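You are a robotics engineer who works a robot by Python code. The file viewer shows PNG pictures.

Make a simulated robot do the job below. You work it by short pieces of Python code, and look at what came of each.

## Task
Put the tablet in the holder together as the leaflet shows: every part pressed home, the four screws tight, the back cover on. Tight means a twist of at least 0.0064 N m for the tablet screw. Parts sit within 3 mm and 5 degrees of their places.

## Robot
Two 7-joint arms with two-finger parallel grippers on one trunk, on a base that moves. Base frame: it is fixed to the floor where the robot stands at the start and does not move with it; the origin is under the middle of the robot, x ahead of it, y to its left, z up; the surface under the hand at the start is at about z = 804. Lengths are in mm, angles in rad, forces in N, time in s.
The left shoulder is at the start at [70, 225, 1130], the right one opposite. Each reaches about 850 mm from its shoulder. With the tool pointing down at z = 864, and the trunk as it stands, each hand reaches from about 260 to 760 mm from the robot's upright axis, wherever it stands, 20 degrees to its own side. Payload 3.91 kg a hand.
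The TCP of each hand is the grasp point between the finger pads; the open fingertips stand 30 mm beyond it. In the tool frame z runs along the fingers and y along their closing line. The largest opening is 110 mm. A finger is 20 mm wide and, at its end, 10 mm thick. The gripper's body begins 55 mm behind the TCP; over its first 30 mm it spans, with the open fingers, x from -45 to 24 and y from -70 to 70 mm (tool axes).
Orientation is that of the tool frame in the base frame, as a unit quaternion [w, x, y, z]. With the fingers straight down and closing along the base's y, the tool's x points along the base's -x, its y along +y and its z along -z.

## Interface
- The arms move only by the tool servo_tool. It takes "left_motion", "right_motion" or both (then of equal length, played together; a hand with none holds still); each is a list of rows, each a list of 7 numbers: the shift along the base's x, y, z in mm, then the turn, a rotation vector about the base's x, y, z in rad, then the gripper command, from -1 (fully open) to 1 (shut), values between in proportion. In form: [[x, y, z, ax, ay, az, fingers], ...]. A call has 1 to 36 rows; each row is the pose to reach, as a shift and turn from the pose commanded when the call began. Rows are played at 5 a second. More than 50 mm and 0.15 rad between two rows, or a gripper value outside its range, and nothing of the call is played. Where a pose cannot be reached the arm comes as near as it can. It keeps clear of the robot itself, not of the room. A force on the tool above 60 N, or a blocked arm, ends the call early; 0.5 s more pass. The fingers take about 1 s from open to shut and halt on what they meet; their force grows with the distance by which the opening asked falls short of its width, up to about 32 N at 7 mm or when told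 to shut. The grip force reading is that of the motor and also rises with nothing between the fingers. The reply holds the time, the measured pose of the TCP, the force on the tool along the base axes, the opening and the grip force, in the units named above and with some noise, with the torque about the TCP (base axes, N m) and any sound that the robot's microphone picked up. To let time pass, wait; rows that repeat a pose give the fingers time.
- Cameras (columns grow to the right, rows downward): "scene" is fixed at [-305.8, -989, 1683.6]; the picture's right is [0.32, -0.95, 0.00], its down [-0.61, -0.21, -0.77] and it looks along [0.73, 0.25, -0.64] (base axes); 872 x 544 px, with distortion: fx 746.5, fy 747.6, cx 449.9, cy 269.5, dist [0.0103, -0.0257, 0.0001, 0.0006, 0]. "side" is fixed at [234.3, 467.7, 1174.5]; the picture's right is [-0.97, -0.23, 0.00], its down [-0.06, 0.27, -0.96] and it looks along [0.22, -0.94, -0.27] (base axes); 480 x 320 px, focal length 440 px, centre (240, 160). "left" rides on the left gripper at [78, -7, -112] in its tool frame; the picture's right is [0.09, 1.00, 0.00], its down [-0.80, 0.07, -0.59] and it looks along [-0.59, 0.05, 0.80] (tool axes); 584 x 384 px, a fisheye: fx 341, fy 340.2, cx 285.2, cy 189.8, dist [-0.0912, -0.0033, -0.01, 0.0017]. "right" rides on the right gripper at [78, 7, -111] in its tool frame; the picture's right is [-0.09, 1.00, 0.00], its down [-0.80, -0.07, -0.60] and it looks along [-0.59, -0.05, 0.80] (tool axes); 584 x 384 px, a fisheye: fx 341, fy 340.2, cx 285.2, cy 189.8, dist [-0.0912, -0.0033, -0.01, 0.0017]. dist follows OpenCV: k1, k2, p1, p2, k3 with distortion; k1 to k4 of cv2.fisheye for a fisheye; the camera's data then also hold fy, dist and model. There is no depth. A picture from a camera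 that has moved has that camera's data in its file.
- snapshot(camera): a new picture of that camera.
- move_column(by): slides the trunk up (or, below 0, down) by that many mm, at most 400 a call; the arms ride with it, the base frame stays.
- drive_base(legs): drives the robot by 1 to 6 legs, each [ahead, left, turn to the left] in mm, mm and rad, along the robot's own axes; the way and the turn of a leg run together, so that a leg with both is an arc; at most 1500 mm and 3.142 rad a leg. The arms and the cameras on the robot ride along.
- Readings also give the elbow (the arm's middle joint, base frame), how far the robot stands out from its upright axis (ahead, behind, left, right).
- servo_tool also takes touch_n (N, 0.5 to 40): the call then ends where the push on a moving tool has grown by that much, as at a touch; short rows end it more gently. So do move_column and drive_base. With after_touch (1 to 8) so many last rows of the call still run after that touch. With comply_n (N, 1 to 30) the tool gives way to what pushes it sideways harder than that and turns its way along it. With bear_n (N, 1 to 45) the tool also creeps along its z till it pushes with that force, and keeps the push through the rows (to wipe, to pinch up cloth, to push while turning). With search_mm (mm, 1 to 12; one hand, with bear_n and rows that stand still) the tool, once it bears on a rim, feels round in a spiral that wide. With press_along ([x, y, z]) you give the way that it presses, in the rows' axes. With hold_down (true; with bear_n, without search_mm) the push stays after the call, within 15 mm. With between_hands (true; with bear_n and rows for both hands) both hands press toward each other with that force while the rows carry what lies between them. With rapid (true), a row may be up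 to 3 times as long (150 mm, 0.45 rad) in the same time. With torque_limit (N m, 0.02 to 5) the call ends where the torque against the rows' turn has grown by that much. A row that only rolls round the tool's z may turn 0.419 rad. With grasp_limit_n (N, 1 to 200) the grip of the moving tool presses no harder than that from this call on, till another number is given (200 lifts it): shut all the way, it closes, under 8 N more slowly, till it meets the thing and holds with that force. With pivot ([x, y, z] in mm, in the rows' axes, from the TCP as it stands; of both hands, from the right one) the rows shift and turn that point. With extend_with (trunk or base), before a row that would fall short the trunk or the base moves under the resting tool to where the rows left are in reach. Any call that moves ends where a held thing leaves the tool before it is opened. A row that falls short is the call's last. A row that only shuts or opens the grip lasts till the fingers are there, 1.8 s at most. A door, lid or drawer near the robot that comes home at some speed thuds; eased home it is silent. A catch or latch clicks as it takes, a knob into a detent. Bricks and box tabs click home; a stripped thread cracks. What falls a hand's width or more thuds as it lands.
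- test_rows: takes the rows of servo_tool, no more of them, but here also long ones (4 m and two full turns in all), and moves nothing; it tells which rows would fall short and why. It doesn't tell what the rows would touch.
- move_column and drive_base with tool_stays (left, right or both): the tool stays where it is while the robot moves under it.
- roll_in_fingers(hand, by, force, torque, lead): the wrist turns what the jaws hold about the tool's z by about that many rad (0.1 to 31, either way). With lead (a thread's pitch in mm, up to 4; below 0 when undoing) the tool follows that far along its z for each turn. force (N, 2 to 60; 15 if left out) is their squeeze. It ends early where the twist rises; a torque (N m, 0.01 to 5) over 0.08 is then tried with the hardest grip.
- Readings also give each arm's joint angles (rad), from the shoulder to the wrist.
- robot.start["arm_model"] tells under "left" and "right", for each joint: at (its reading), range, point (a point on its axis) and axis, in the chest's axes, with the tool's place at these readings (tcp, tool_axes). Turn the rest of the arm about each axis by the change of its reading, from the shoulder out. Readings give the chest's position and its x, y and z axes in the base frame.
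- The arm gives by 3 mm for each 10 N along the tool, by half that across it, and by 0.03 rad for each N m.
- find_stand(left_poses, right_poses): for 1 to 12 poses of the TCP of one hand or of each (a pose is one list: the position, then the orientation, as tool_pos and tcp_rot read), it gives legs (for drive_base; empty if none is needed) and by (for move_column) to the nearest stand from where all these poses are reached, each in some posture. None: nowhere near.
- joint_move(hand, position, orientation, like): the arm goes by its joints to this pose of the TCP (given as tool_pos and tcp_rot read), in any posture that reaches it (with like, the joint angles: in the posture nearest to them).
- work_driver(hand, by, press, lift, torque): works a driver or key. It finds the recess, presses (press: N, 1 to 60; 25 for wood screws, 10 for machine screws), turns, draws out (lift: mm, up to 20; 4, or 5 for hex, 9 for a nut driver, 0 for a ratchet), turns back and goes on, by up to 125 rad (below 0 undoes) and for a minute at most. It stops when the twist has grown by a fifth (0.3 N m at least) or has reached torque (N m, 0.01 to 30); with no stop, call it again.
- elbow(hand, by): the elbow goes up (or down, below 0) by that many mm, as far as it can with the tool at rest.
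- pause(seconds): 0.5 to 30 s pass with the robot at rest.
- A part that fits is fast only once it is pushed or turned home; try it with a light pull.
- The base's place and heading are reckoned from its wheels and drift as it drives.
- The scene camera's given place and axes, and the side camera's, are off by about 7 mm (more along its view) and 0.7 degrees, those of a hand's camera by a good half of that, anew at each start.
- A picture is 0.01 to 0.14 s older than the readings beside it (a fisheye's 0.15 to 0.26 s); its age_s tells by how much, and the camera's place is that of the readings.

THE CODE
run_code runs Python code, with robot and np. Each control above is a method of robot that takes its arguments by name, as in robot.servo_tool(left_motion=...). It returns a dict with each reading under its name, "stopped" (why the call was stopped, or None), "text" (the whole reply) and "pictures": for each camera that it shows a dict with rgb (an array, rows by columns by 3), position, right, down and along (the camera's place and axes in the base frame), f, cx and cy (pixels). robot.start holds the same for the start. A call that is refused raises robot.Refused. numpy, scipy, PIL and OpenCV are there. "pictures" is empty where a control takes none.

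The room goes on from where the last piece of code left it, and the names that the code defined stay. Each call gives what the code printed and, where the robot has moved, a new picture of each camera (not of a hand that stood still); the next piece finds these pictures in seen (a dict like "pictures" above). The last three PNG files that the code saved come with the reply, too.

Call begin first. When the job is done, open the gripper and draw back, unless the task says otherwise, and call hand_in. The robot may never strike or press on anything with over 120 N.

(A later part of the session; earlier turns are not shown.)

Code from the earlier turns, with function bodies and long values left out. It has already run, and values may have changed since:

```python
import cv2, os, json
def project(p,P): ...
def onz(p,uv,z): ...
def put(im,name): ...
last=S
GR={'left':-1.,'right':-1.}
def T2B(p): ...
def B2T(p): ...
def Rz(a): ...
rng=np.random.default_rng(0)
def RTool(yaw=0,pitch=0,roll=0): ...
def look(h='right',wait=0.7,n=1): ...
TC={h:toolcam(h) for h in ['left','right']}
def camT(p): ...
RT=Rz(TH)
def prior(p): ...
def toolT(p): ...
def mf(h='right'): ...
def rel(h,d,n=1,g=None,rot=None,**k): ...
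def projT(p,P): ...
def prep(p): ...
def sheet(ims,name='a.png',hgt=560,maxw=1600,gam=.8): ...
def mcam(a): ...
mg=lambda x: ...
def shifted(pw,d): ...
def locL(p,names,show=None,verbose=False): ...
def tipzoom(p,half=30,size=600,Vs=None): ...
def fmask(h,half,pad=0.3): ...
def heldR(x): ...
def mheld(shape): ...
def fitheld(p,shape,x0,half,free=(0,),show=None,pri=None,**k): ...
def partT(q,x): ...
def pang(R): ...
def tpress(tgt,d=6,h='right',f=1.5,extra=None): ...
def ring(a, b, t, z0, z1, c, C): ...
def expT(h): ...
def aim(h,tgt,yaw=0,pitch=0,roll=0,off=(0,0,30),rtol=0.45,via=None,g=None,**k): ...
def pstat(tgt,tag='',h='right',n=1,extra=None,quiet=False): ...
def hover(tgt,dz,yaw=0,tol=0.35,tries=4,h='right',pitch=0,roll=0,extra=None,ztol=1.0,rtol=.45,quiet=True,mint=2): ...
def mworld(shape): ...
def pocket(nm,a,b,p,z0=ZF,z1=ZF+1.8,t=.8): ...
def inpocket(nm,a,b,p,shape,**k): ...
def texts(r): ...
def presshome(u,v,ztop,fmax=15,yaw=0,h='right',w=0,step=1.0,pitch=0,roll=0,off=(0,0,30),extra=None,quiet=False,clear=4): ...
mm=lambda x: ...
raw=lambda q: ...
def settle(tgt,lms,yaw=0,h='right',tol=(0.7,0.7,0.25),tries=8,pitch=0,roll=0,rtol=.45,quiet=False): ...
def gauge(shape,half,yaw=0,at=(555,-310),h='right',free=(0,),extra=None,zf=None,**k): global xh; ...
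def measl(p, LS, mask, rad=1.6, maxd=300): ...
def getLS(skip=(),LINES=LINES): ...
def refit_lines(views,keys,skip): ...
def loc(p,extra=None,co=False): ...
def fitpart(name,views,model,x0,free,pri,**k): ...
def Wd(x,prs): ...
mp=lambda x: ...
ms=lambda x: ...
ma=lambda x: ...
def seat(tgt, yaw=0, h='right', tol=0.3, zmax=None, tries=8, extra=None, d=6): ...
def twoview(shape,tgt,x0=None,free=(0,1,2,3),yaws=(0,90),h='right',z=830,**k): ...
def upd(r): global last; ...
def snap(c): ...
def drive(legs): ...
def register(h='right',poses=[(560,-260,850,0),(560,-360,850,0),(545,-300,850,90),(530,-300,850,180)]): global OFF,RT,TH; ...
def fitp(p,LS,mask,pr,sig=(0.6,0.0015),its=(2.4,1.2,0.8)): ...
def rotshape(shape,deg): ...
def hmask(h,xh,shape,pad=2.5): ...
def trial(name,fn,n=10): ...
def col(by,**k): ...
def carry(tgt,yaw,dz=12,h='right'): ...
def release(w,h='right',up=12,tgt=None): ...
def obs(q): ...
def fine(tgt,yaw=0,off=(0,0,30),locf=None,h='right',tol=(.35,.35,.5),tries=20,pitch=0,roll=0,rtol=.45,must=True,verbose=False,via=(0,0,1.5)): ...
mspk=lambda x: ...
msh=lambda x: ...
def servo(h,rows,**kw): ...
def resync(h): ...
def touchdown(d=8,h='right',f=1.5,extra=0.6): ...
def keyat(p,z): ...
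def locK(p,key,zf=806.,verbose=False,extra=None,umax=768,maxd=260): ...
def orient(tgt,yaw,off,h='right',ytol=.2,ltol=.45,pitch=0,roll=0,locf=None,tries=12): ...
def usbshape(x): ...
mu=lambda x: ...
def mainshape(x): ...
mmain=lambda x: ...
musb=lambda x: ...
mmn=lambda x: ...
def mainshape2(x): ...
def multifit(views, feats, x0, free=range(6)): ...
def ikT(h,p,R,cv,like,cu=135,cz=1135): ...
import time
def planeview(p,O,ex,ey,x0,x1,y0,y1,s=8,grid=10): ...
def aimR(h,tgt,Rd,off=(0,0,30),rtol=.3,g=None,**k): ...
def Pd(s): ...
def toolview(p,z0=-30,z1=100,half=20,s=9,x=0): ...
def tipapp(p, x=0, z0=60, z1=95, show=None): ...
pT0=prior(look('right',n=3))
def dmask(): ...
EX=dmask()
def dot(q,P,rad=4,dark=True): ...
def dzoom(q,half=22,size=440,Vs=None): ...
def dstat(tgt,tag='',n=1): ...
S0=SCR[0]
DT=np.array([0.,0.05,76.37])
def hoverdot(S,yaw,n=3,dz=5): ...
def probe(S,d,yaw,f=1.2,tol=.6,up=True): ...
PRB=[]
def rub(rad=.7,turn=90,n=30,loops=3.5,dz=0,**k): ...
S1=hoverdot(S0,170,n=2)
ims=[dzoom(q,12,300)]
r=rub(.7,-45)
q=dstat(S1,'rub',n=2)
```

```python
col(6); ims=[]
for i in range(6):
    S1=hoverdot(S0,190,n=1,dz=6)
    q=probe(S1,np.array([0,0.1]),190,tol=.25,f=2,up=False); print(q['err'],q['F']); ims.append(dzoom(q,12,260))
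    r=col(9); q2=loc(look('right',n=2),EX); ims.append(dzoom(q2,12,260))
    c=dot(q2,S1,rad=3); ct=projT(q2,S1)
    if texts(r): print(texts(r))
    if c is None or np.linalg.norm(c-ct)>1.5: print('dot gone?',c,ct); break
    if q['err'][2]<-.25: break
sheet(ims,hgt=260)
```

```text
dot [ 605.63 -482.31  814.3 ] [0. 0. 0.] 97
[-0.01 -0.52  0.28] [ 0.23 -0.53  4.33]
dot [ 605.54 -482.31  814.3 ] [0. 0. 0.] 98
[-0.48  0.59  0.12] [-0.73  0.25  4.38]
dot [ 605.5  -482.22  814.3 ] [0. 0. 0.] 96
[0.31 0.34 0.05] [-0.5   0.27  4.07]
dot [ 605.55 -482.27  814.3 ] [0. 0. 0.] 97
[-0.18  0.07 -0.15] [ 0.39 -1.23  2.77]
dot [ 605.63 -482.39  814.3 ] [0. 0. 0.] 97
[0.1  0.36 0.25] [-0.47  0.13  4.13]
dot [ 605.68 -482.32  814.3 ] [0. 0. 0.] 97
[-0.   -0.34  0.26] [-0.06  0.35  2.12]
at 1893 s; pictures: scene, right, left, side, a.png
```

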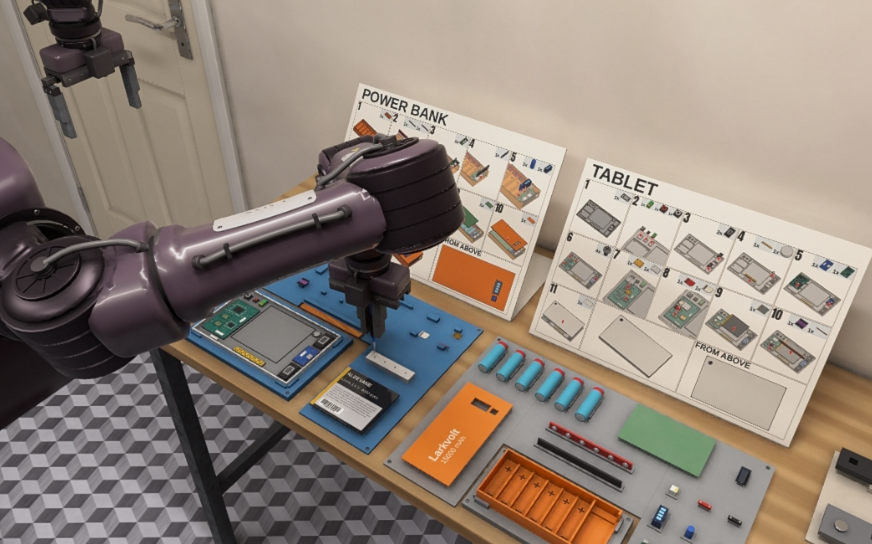

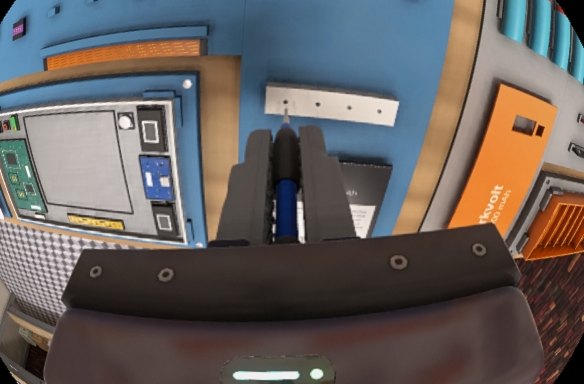

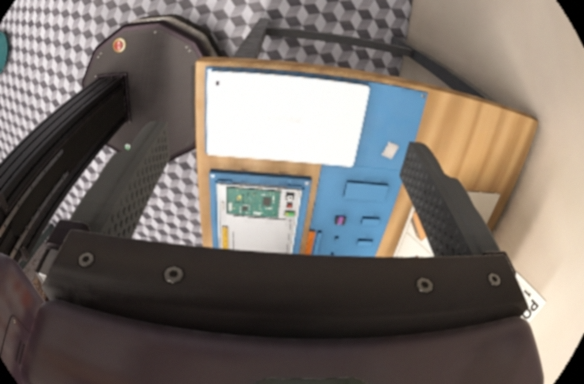

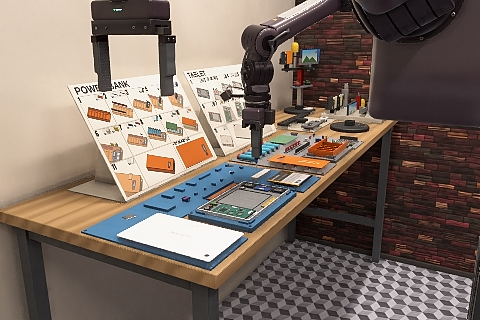

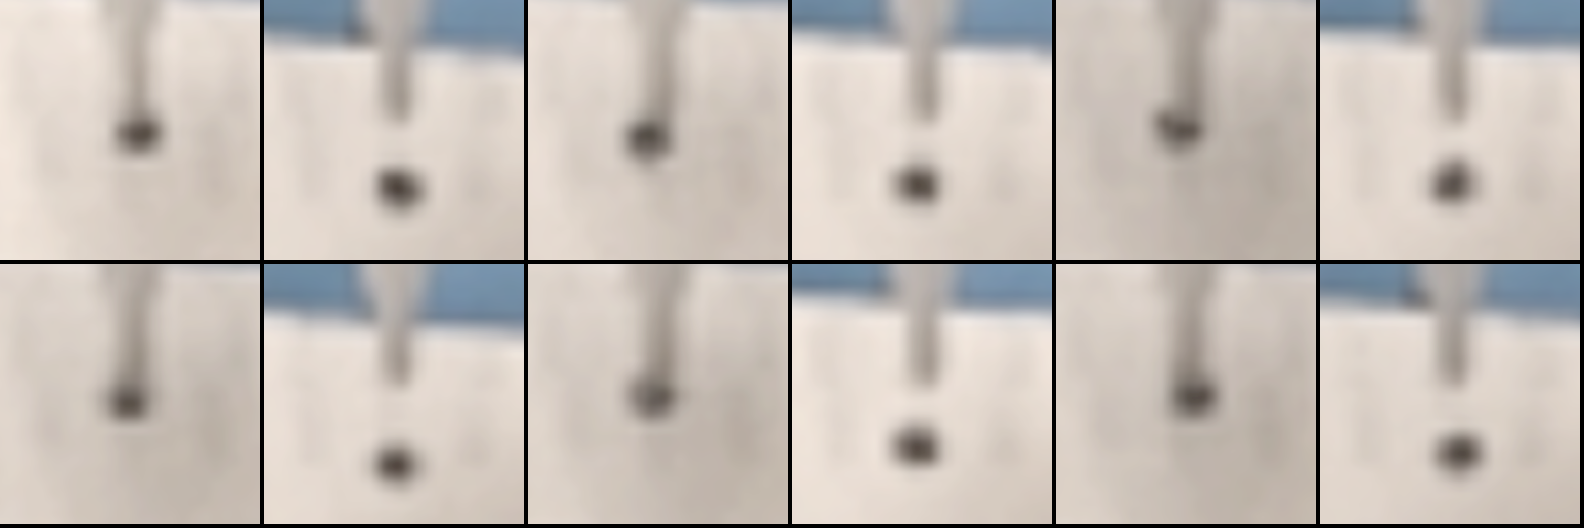

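```python
def trunk(z=1170,h='right'):
    d=z-last['chest position'][2]
    if abs(d)<8: return
    if d<0: rel(h,(0,0,-d),n=3); col(d)
    else: col(d); rel(h,(0,0,-d),n=3)
    upd(robot.pause(seconds=.6))
print(last['chest position']); trunk(1165); print(last['chest position'],B2T(last['left_tool_pos']))
DT=np.array([0.,-0.1,76.37])
obs(loc(look('right'),EX)); S1=hoverdot(S0,190,n=2,dz=6)
q=fine(S1+[0,0,4],190,off=DT,tol=(.3,.3,.8)); t0=time.time()
r=upd(robot.work_driver(hand='right',by=0.8,press=10,lift=4,torque=0.03)); print(texts(r),r['text'][:12],mf('right'),time.time()-t0)
resync('right'); q=dstat(S1,'after',n=3); ims=[dzoom(q,12,400)]
col(8); q=dstat(S1,'up',n=3); ims.append(dzoom(q,12,400)); sheet(ims,hgt=400)
```

```text
[  56.33 -302.95 1230.64]
[  55.63 -302.85 1165.84] [ 561.9    12.98 1057.94]
dot [ 605.63 -482.22  814.3 ] [0.06 0.07 0.  ] 96
fine 3 [ 0.23  0.12 -0.77] [189.92   0.04  -0.  ] n 99 0.12 F [ 0.16  0.29 -0.21]
['turned: 0.0', 'stopped: the twist has grown'] t: 1956.8
le [ 1.1  -0.22  0.9 ] 55.792526960372925
  after [ 3.73 -0.35 -0.87] [47.44  0.25  0.85] F [ 0.71 -0.15  1.84] M [-0.04 -0.06  0.02] 86
  up [ 3.54 -0.48  6.78] [47.46  0.06  0.76] F [-0.05 -0.12 -0.44] M [ 0.01 -0.01  0.01] 88
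at 1960 s; pictures: scene, right, left, side, a.png
```

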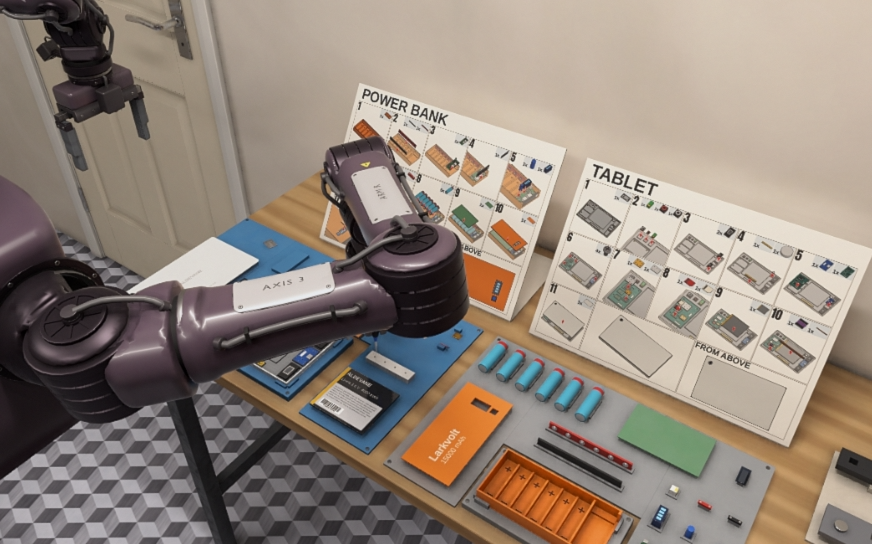

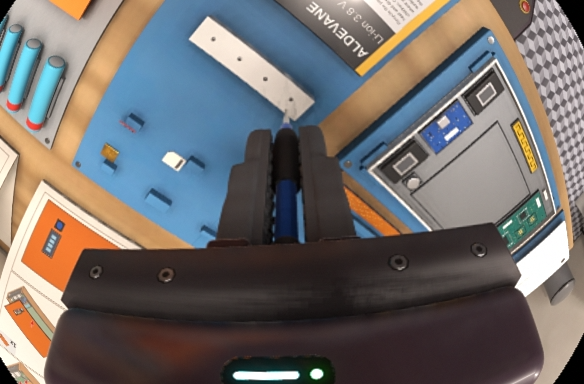

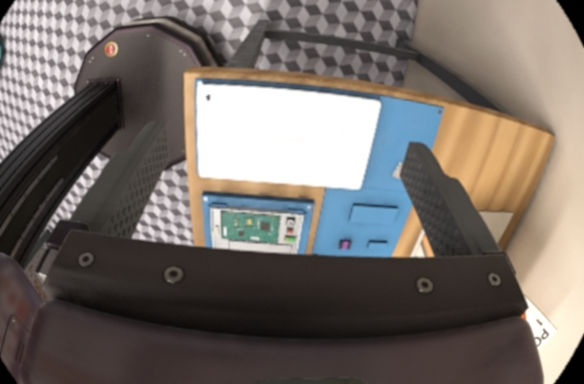

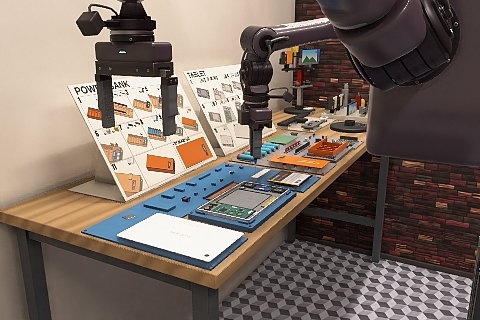

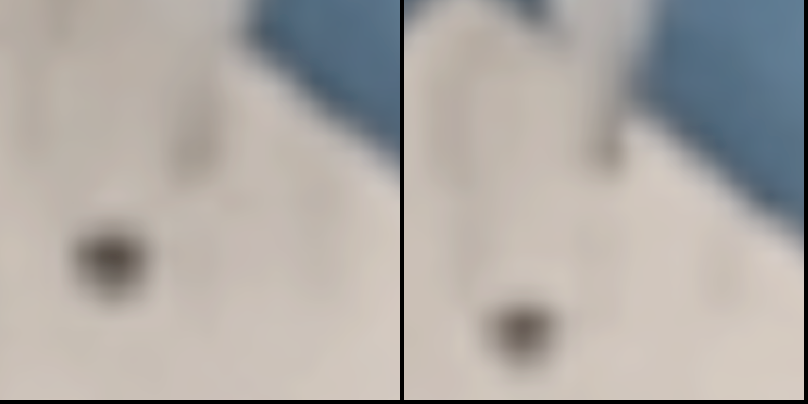

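```python
aim('right',(600,-490,835),120,off=DT); aim('right',(565,-535,830),190,off=DT); p=prior(look('right',n=4))
print(tipapp(p),last['right_grip_width'])
def tv(p): return toolview(p,30,90,8,s=24)
sheet([tv(pT0),tv(p)],hgt=384,gam=1)
```

```text
(np.float64(75.85), -0.24) 11.1
at 1965 s; pictures: scene, right, side, a.png
```

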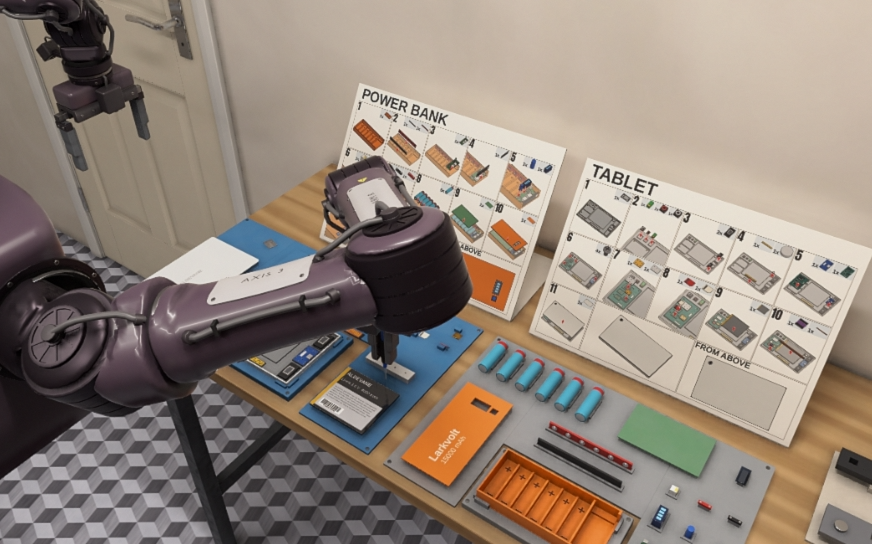

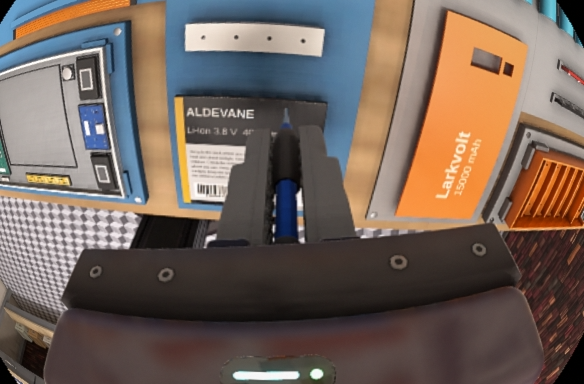

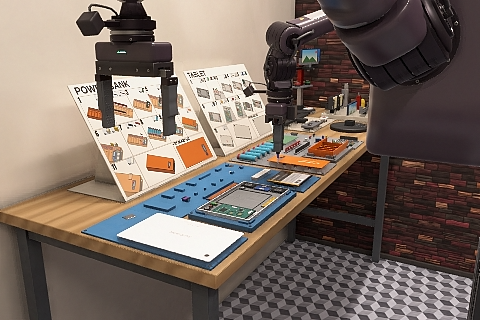

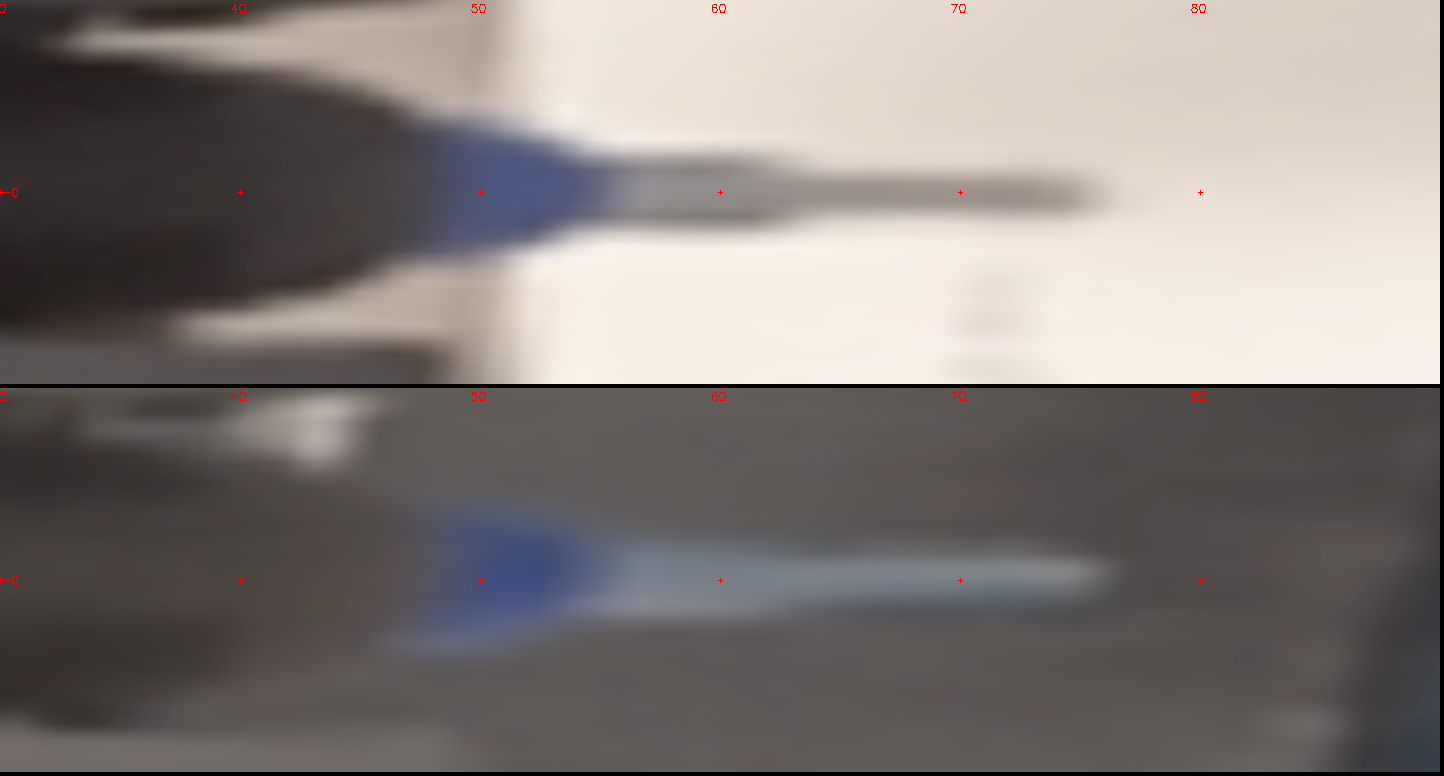

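```python
aim('right',S0+[0,0,12],190,off=DT); obs(loc(look('right'),EX))
S1=hoverdot(S0,190,n=2,dz=6)
q=probe(S1,np.array([0,0.15]),190,tol=.3,f=1.5,up=False); print(q['err'],q['F']); ims=[dzoom(q,12,300)]
col(-(10-q['F'][2])/3.); q=dstat(S1,'press',n=2); ims.append(dzoom(q,12,300))
e=q['err']
r=rub(.5,0,n=24,loops=3); print(texts(r)); q=dstat(S1,'rub',n=2); ims.append(dzoom(q,12,300))
sheet(ims,hgt=390)
```

```text
dot [ 605.65 -481.84  814.3 ] [0.   0.01 0.  ] 96
[0.03 0.08 0.46] [ 0.46 -0.57  1.95]
  press [0.09 0.19 0.33] [189.67   0.15   0.03] F [-0.93 -0.91  8.4 ] M [-0.07  0.04  0.  ] 98
[]
  rub [0.63 0.59 0.28] [189.71   0.31   0.11] F [-0.33 -0.77  7.96] M [-0.02 -0.01 -0.02] 98
at 1982 s; pictures: scene, right, left, side, a.png
```

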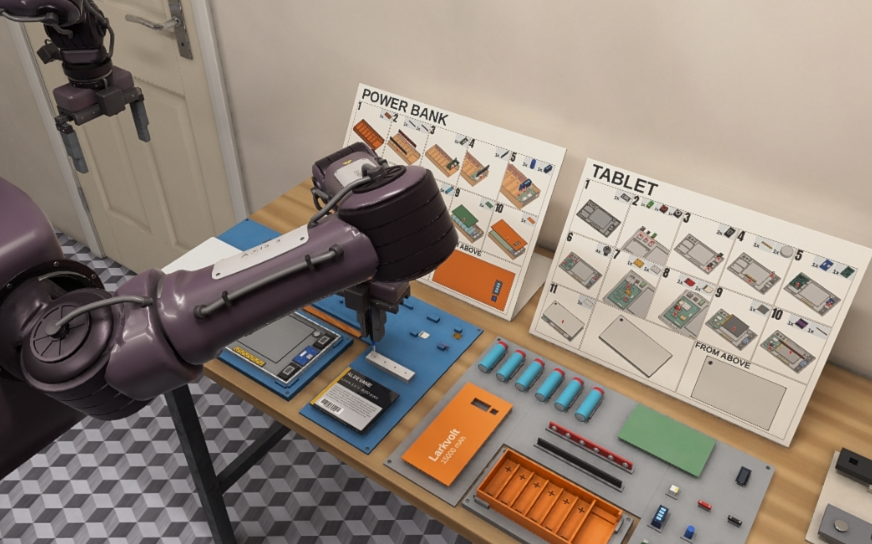

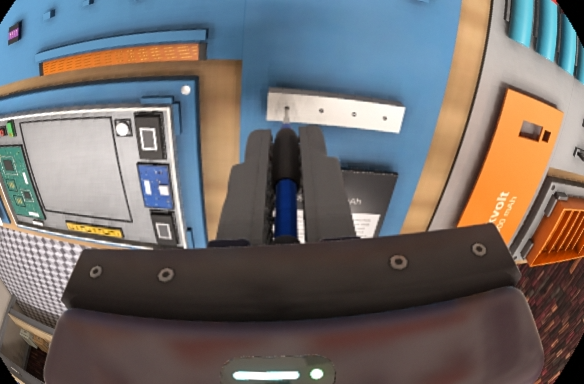

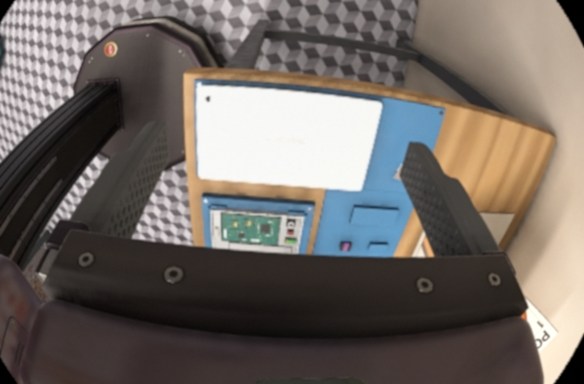

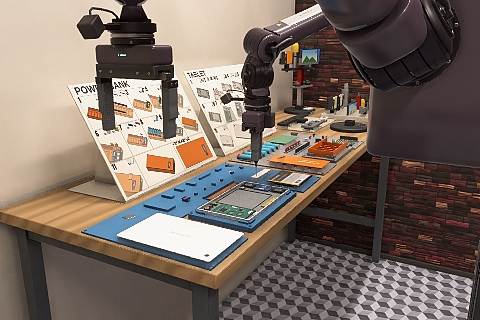

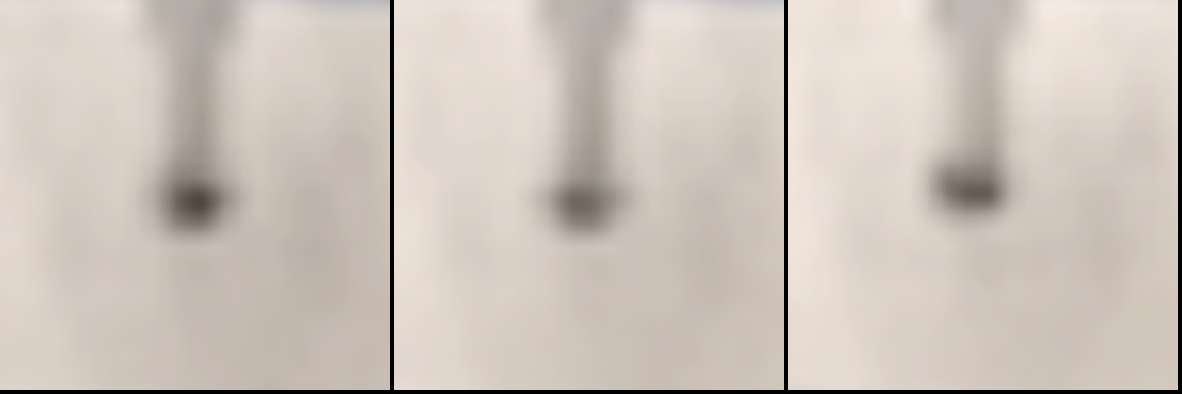

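```python
ims=[]
def centre_step(q,S,gain=.7):
    e=q['err'][:2]; return -gain*e
def rub2(d,rad,turn,n=20,loops=3,**k):
    rows=[]
    for i in range(1,n+1):
        s=i/n; r=rad*np.sin(np.pi*s)**.5 if i<n else 0; a=2*np.pi*loops*s; dd=np.r_[d,0][:3]*min(1,4*s)
        rows.append([float(x) for x in np.r_[T2B(dd+[r*np.cos(a),r*np.sin(a),0]),0,0,np.radians(turn)*s,GR['right']]])
    return servo('right',rows,**k)
for tn in [25,-50,50,-25]:
    r=rub2(centre_step(q,S1),.3,tn); 
    if texts(r): print(texts(r))
    q=dstat(S1,'rub',n=2); ims.append(dzoom(q,12,300))
    if q['err'][2]<-.5: break
sheet(ims,hgt=390)
```

```text
rub [ 0.42  1.3  -0.  ] [215.02   0.39   0.06] F [0.39 0.1  8.54] M [-0.04 -0.06  0.01] 122
  rub [-0.38 -0.59 -0.27] [164.78   0.38  -0.38] F [-0.01 -0.15  8.19] M [0.01 0.05 0.02] 55
  rub [ 0.09  0.91 -0.01] [214.67   0.53   0.29] F [ 0.24 -0.24  8.19] M [-0.04 -0.    0.01] 123
  rub [0.3  0.43 0.08] [189.98   0.42  -0.15] F [ 0.46 -0.46  8.1 ] M [ 0.    0.   -0.03] 100
at 2002 s; pictures: scene, side, a.png
```

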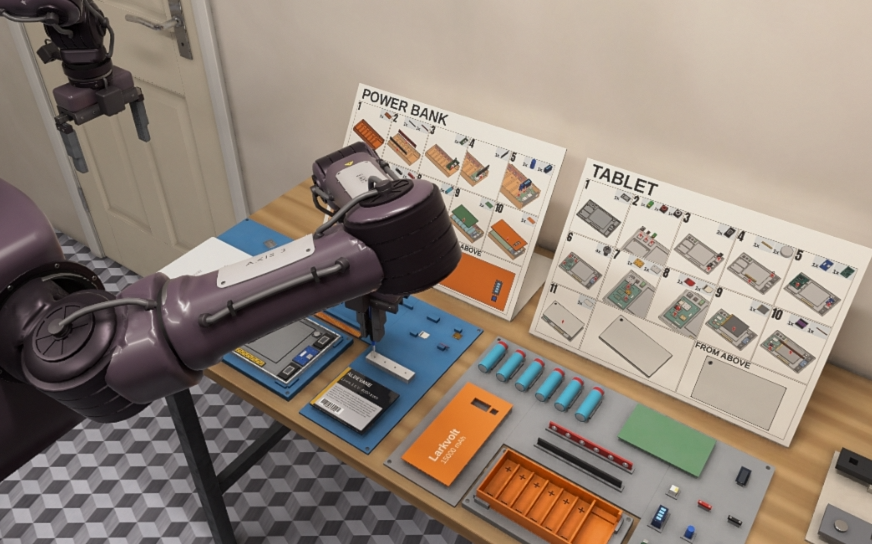

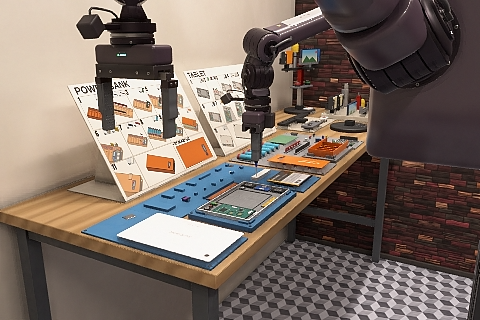

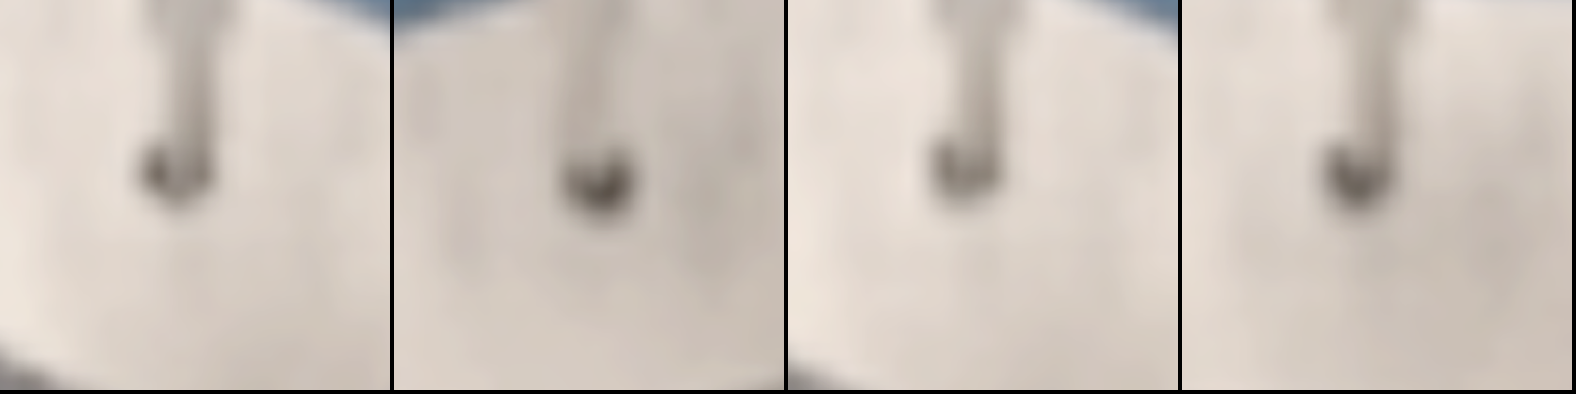

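```python
col(8); aim('right',(590,-480,900),150,off=DT); aim('right',(570,-440,1000),90,0,off=DT)
cv=B2T(last['chest position'])[1]; print(cv)
aim('left',(560,-150,1000),-180,0); aim('left',(560,-200,1000),-270,0)
aim('left',(560,-300,960),-270,-45); pl=prior(look('left')); tL,RL=toolT(pl); print(tL,RL,last['left_joint angles'])
Pt=tL+RL@[63,-7,-65]; print(Pt)
aim('right',Pt+RL[:,0]*70,90,45,off=DT); obs(prior(look('right')))
aim('right',Pt+RL[:,0]*25,90,45,off=DT,step=10,touch_n=3); pr_=obs(prior(look('right'))); print(toolT(pr_)[0]+toolT(pr_)[1]@DT,last['right_joint angles'])
```

```text
-278.64818247319204
[ 557.81 -276.66  980.64] [[ 0.   -1.   -0.  ]
 [-0.71 -0.   -0.71]
 [ 0.71  0.   -0.71]] [2.051, 0.757, -2.183, 2.07, -0.38, 0.354, -1.679]
[ 565.16 -275.44 1071.12]
[ 566.61 -290.93 1088.99] [2.283, 0.986, -1.909, 2.028, -0.757, 0.74, 1.489]
at 2022 s; pictures: scene, right, left, side
```

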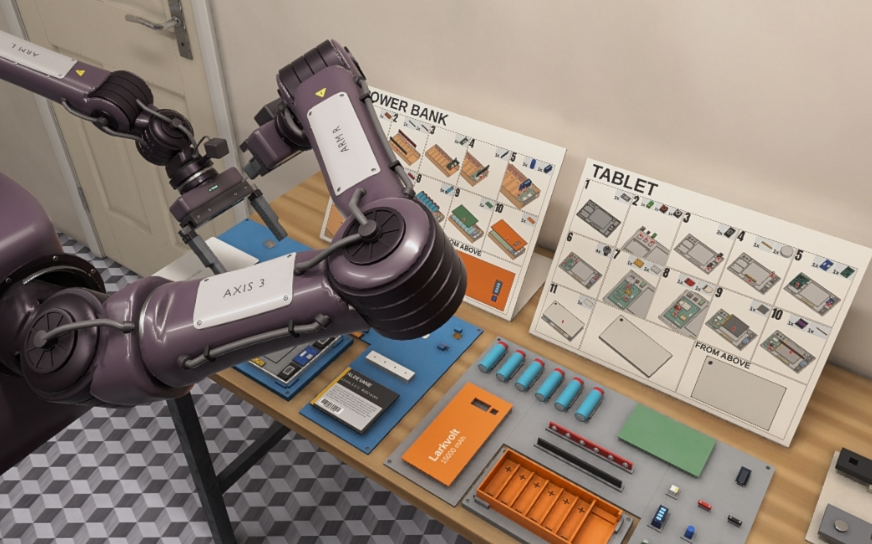

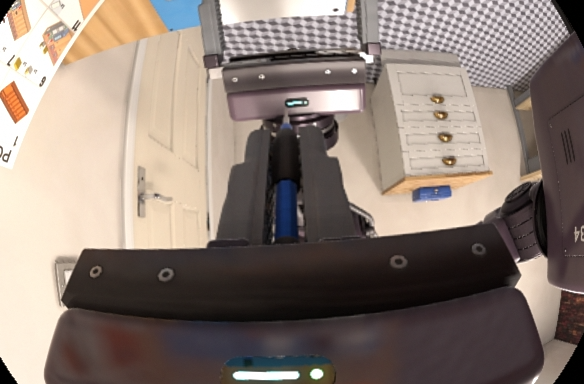

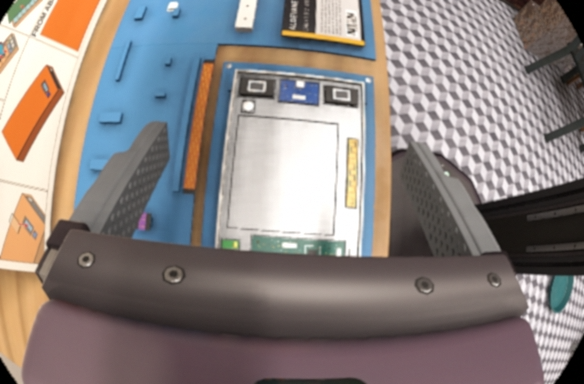

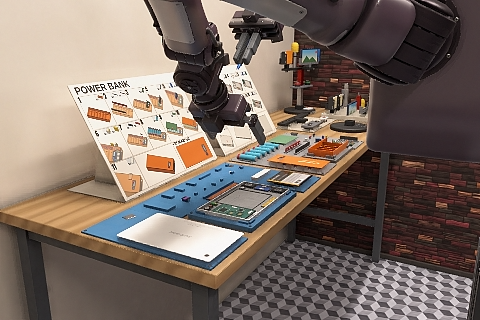

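```python
Pt=tL+RL@[50,-7,-72]
aim('right',Pt+RL[:,0]*25,90,45,off=DT,step=5,touch_n=2); obs(prior(look('right')))
aim('right',Pt,90,45,off=DT,step=5,touch_n=2)
RH=RT.T@RTool(90,45); TV=[]; ims=[]
for a in [0,22,45]:
    aimR('right',Pt,RH@Rz(np.radians(a)),off=DT); pr_=obs(prior(look('right'))); pl=prior(look('left',n=6)); t,R=toolT(pr_); TV.append((pr_,pl))
    tp=t+R@DT; ey=np.cross(R[:,2],camT(pl)[0]-tp); ey/=np.linalg.norm(ey)
    ims.append(planeview(pl,tp,R[:,2],ey,-14,4,-4,4,s=45,grid=1))
sheet(ims,hgt=360,gam=1,maxw=1700)
```

```text
at 2031 s; pictures: scene, right, side, a.png
```

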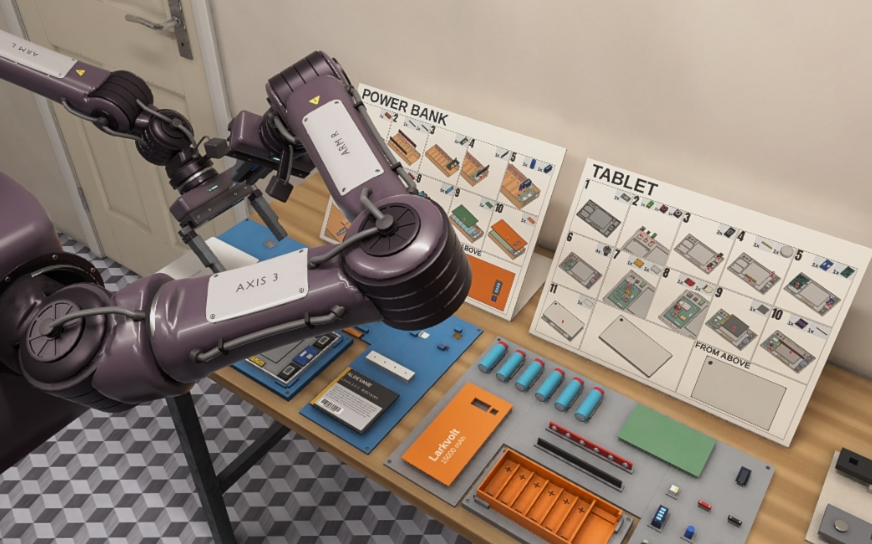

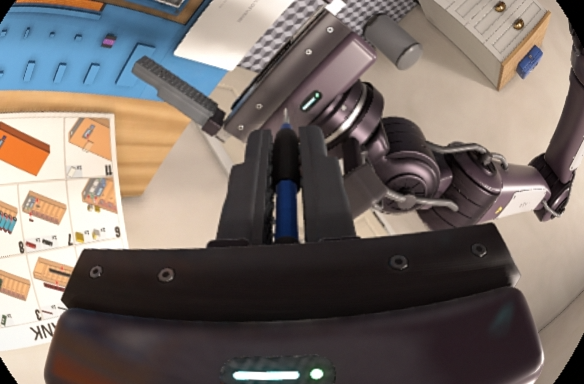

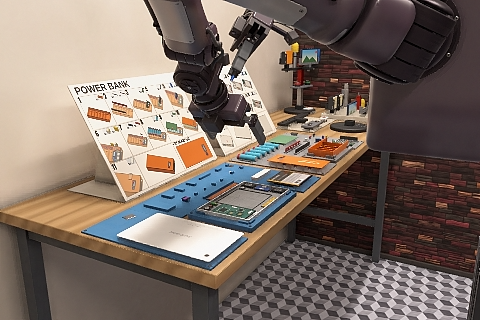

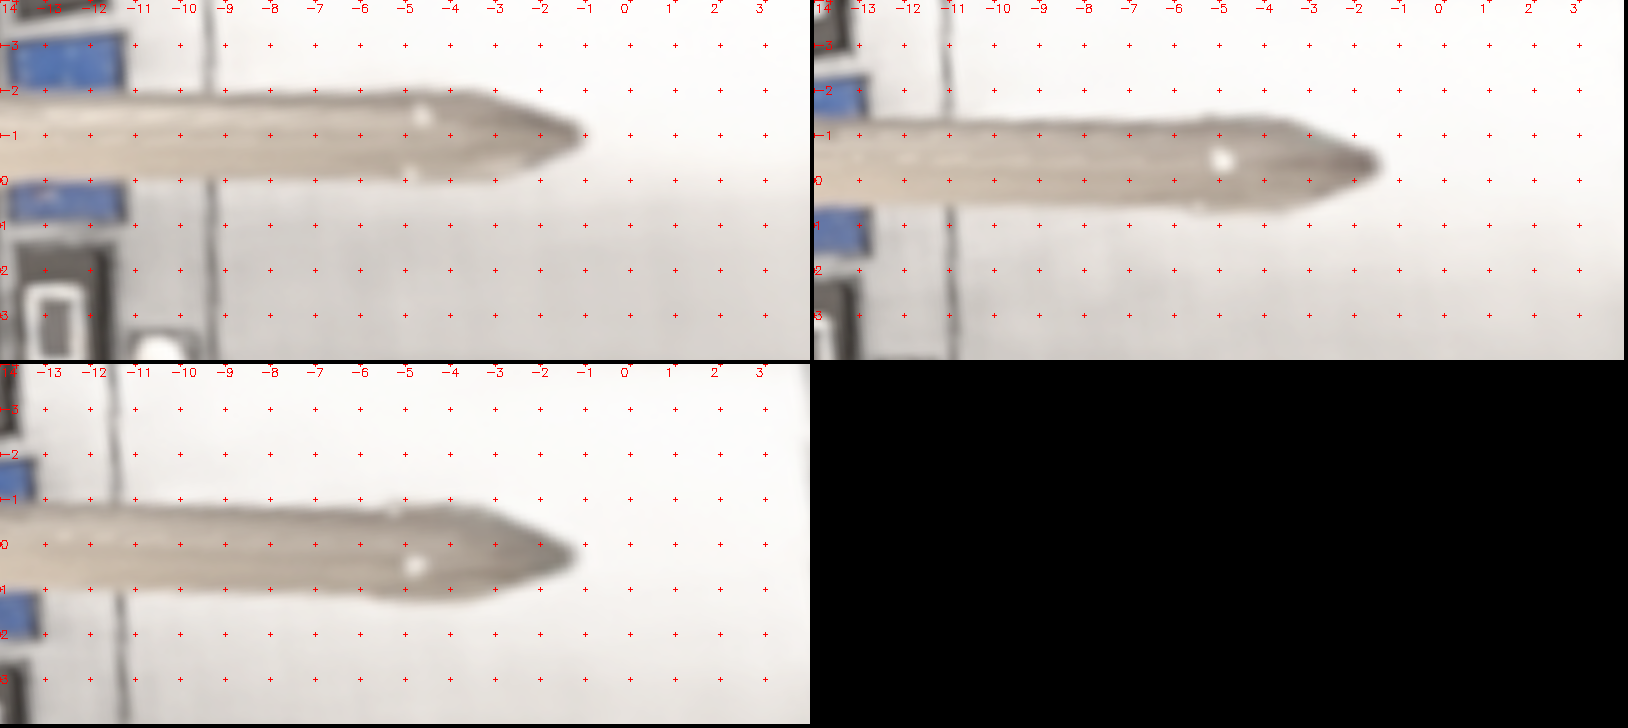

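```python
aimR('right',Pt+RL[:,0]*80,RH,off=DT,step=15)
aim('left',(560,-100,1000),-270,0); aim('left',(560,-20,1000),-150,0)
aim('right',(580,-440,1000),90,0,off=DT); aim('right',S0+[0,0,40],190,0,off=DT); obs(loc(look('right'),EX))
S1=hoverdot(S0,190,n=2,dz=6)
aim('right',S1+[0,0,3],190,off=DT); keyS=obs(loc(look('right',n=4),EX)); print(toolT(keyS)[0]+toolT(keyS)[1]@DT-S1)
EXS=EX.copy(); cv2.circle(EXS,tuple(int(x) for x in project(TC['right'],DT)),14,0,-1)
for i in range(3):
    q=locK(look('right'),keyS,zf=812,extra=EXS,maxd=330); print(toolT(q)[0]+toolT(q)[1]@DT-S1,q['n'],q['rms'])
for i in range(4):
    col([-1,1][i%2]); p=look('right'); q=locK(p,keyS,zf=812,extra=EXS,maxd=330); q2=loc(p,EX); print(toolT(q)[0]+toolT(q)[1]@DT-S1,toolT(q2)[0]+toolT(q2)[1]@DT-S1,q['n'],q['rms'])
```

```text
dot [ 605.68 -482.19  814.3 ] [0.01 0.02 0.  ] 96
[-0.94 -1.35  1.91]
[-0.81 -1.37  2.03] 96 0.05198276622134358
[-0.85 -1.35  1.99] 96 0.04354662094029749
[-0.85 -1.37  1.98] 96 0.0592270687454851
[-0.62 -1.71  1.22] [-0.66 -1.72  1.17] 93 0.0952393117651883
[-0.68 -1.59  2.37] [-0.81 -1.54  2.16] 96 0.0516621489303202
[-0.61 -1.78  1.19] [-0.67 -1.73  1.03] 96 0.10834311746677741
[-0.93 -1.33  2.54] [-1.05 -1.28  2.37] 96 0.0767196997384471
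at 2058 s; pictures: scene, right, left, side
```

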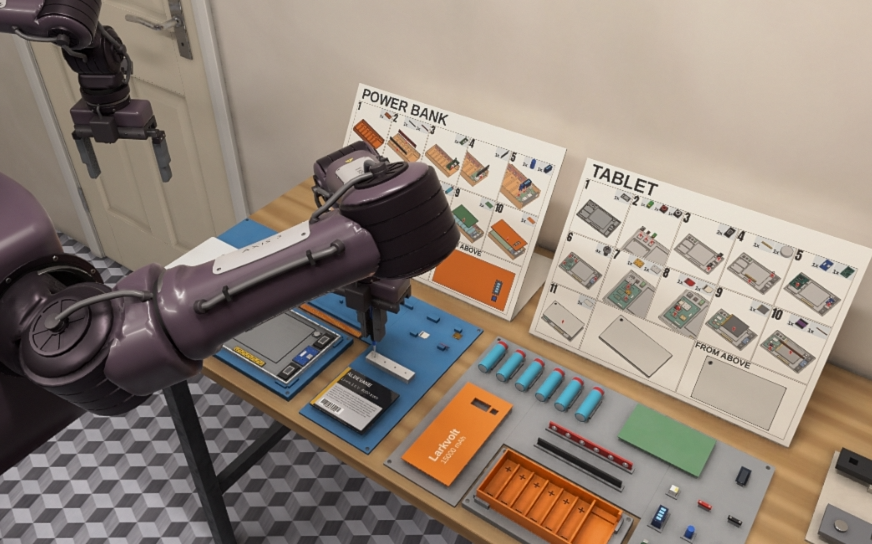

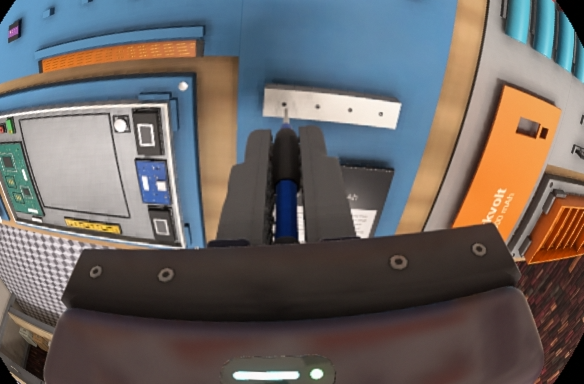

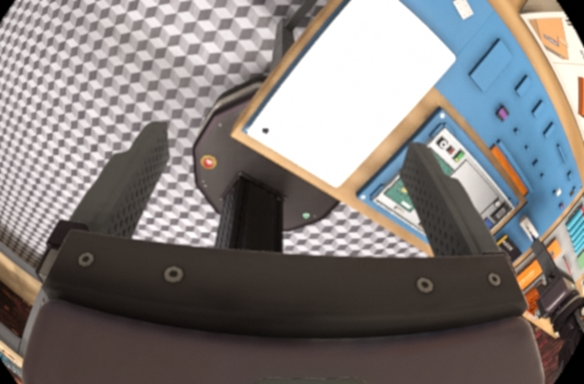

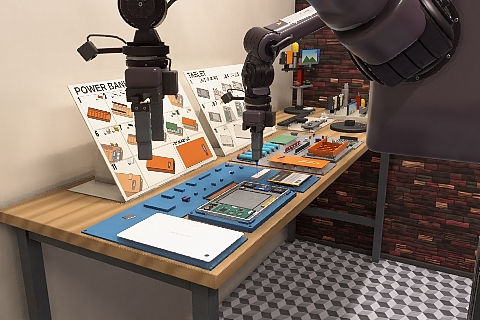

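```python
def lk(p): return locK(p,keyS,zf=812,extra=EXS,maxd=330)
def kst(S,tag=None,n=1,wait=.7):
    q=lk(look('right',wait,n)); t,R=toolT(q); q['err']=t+R@DT-S; q['F']=mf('right')
    if tag is not None: print(' ',tag,q['err'],'F',q['F'])
    return q
def setdown(S,d=(0,0),tol=.45,F=3.5):
    for i in range(15):
        aim('right',S+[d[0],d[1],2.0],190,off=DT,via=np.array([0,0,1.5])); q=obs(kst(S)); e=q['err']
        if np.hypot(*(e[:2]-d))<tol and e[2]>.7: break
    col(-(e[2]-.3+F/3.)); return kst(S)
MAP=[]; q=setdown(S1); cmdoff=np.zeros(2)
for i in range(36):
    MAP.append(np.r_[q['err'],q['F']])
    if np.hypot(*q['err'][:2])>1.5:
        col(4); q=setdown(S1); cmdoff[:]=0; continue
    tg=rng.uniform(-.35,.35,2); d=tg-cmdoff-.35*(q['err'][:2]-cmdoff)*1; cmdoff=tg
    rel('right',(d[0],d[1],(q['F'][2]-4)/3*.4),n=2); q=kst(S1)
MAP=np.array(MAP); print(np.round(MAP,2))
def plotmap(M,name='a.png'):
    im=np.full((800,800,3),255,np.uint8); cv2.circle(im,(400,400),int(1.35*220),(200,200,200),1); cv2.line(im,(0,400),(800,400),(220,220,220)); cv2.line(im,(400,0),(400,800),(220,220,220))
    for m in M:
        c=(int(400-m[1]*220),int(400-m[0]*220)); k=np.clip((.45-m[2])/.8,0,1); cv2.circle(im,c,7,(int(255*k),0,int(255*(1-k))),-1); cv2.putText(im,'%.2f'%m[2],(c[0]+7,c[1]-5),0,.42,(0,0,0),1)
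        cv2.line(im,c,(int(c[0]-m[4]/m[5]*120),int(c[1]-m[3]/m[5]*120)),(0,150,0),1)
    put(im,name)
plotmap(MAP)
```

```text
[[ 0.31 -0.58  0.24 -0.27 -0.22  1.71]
 [ 0.09 -0.18  0.25  0.02 -0.76  2.27]
 [ 0.07 -0.16  0.25  0.39 -0.47  2.33]
 [ 0.07 -0.14  0.25  0.46 -0.16  2.4 ]
 [ 0.09 -0.11  0.24 -0.43  0.3   4.33]
 [ 0.11 -0.11  0.25 -0.32 -0.3   4.2 ]
 [ 0.12 -0.11  0.25 -0.27  0.02  4.45]
 [ 0.12 -0.12  0.22 -0.29 -0.94  6.01]
 [ 0.15 -0.07  0.24 -0.15 -0.18  4.08]
 [ 0.17 -0.05  0.23 -0.09 -0.44  4.34]
 [ 0.2  -0.04  0.23 -0.06 -0.24  4.34]
 [ 0.18 -0.01  0.21  0.2  -0.91  4.44]
 [ 0.17  0.04  0.21 -0.01 -1.16  3.9 ]
 [ 0.01  0.11  0.26  1.4  -0.73  4.1 ]
 [ 0.    0.16  0.25 -0.48  0.15  4.02]
 [ 0.02 -0.22  0.25  0.    1.24  3.77]
 [ 0.   -0.29  0.24  0.79  0.98  4.17]
 [-0.03 -0.32  0.25  0.74  0.86  4.01]
 [-0.05 -0.26  0.25  0.22 -0.97  3.85]
 [-0.35  0.23  0.25  0.61 -0.76  2.12]
 [-0.36  0.22  0.24 -0.65 -0.32  4.  ]
 [-0.02  0.03  0.25 -0.53  0.39  3.9 ]
 [ 0.02  0.05  0.23 -0.57 -0.22  6.7 ]
 [ 0.05  0.05  0.25 -0.88  0.05  4.16]
 [ 0.08  0.05  0.24 -0.8  -0.18  4.37]
 [ 0.11  0.04  0.25 -0.37 -0.07  4.25]
 [ 0.13  0.05  0.24 -0.27 -0.04  4.11]
 [ 0.14  0.05  0.24 -0.15 -0.26  4.33]
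 [ 0.17  0.06  0.23 -0.44  0.19  4.3 ]
 [ 0.48 -0.2   0.22 -0.62  0.73  4.1 ]
 [ 0.51 -0.2   0.2  -0.46  0.33  3.92]
 [ 0.54 -0.2   0.2  -0.14  0.09  3.96]
 [ 0.63 -0.26  0.23 -0.18  0.18  1.71]
 [ 0.68 -0.29  0.22 -0.65  0.37  4.28]
 [ 0.71 -0.32  0.21 -0.75  0.08  4.05]
 [ 0.69 -0.29  0.23  0.8  -0.03  3.75]]
at 2109 s; pictures: scene, side, a.png
```

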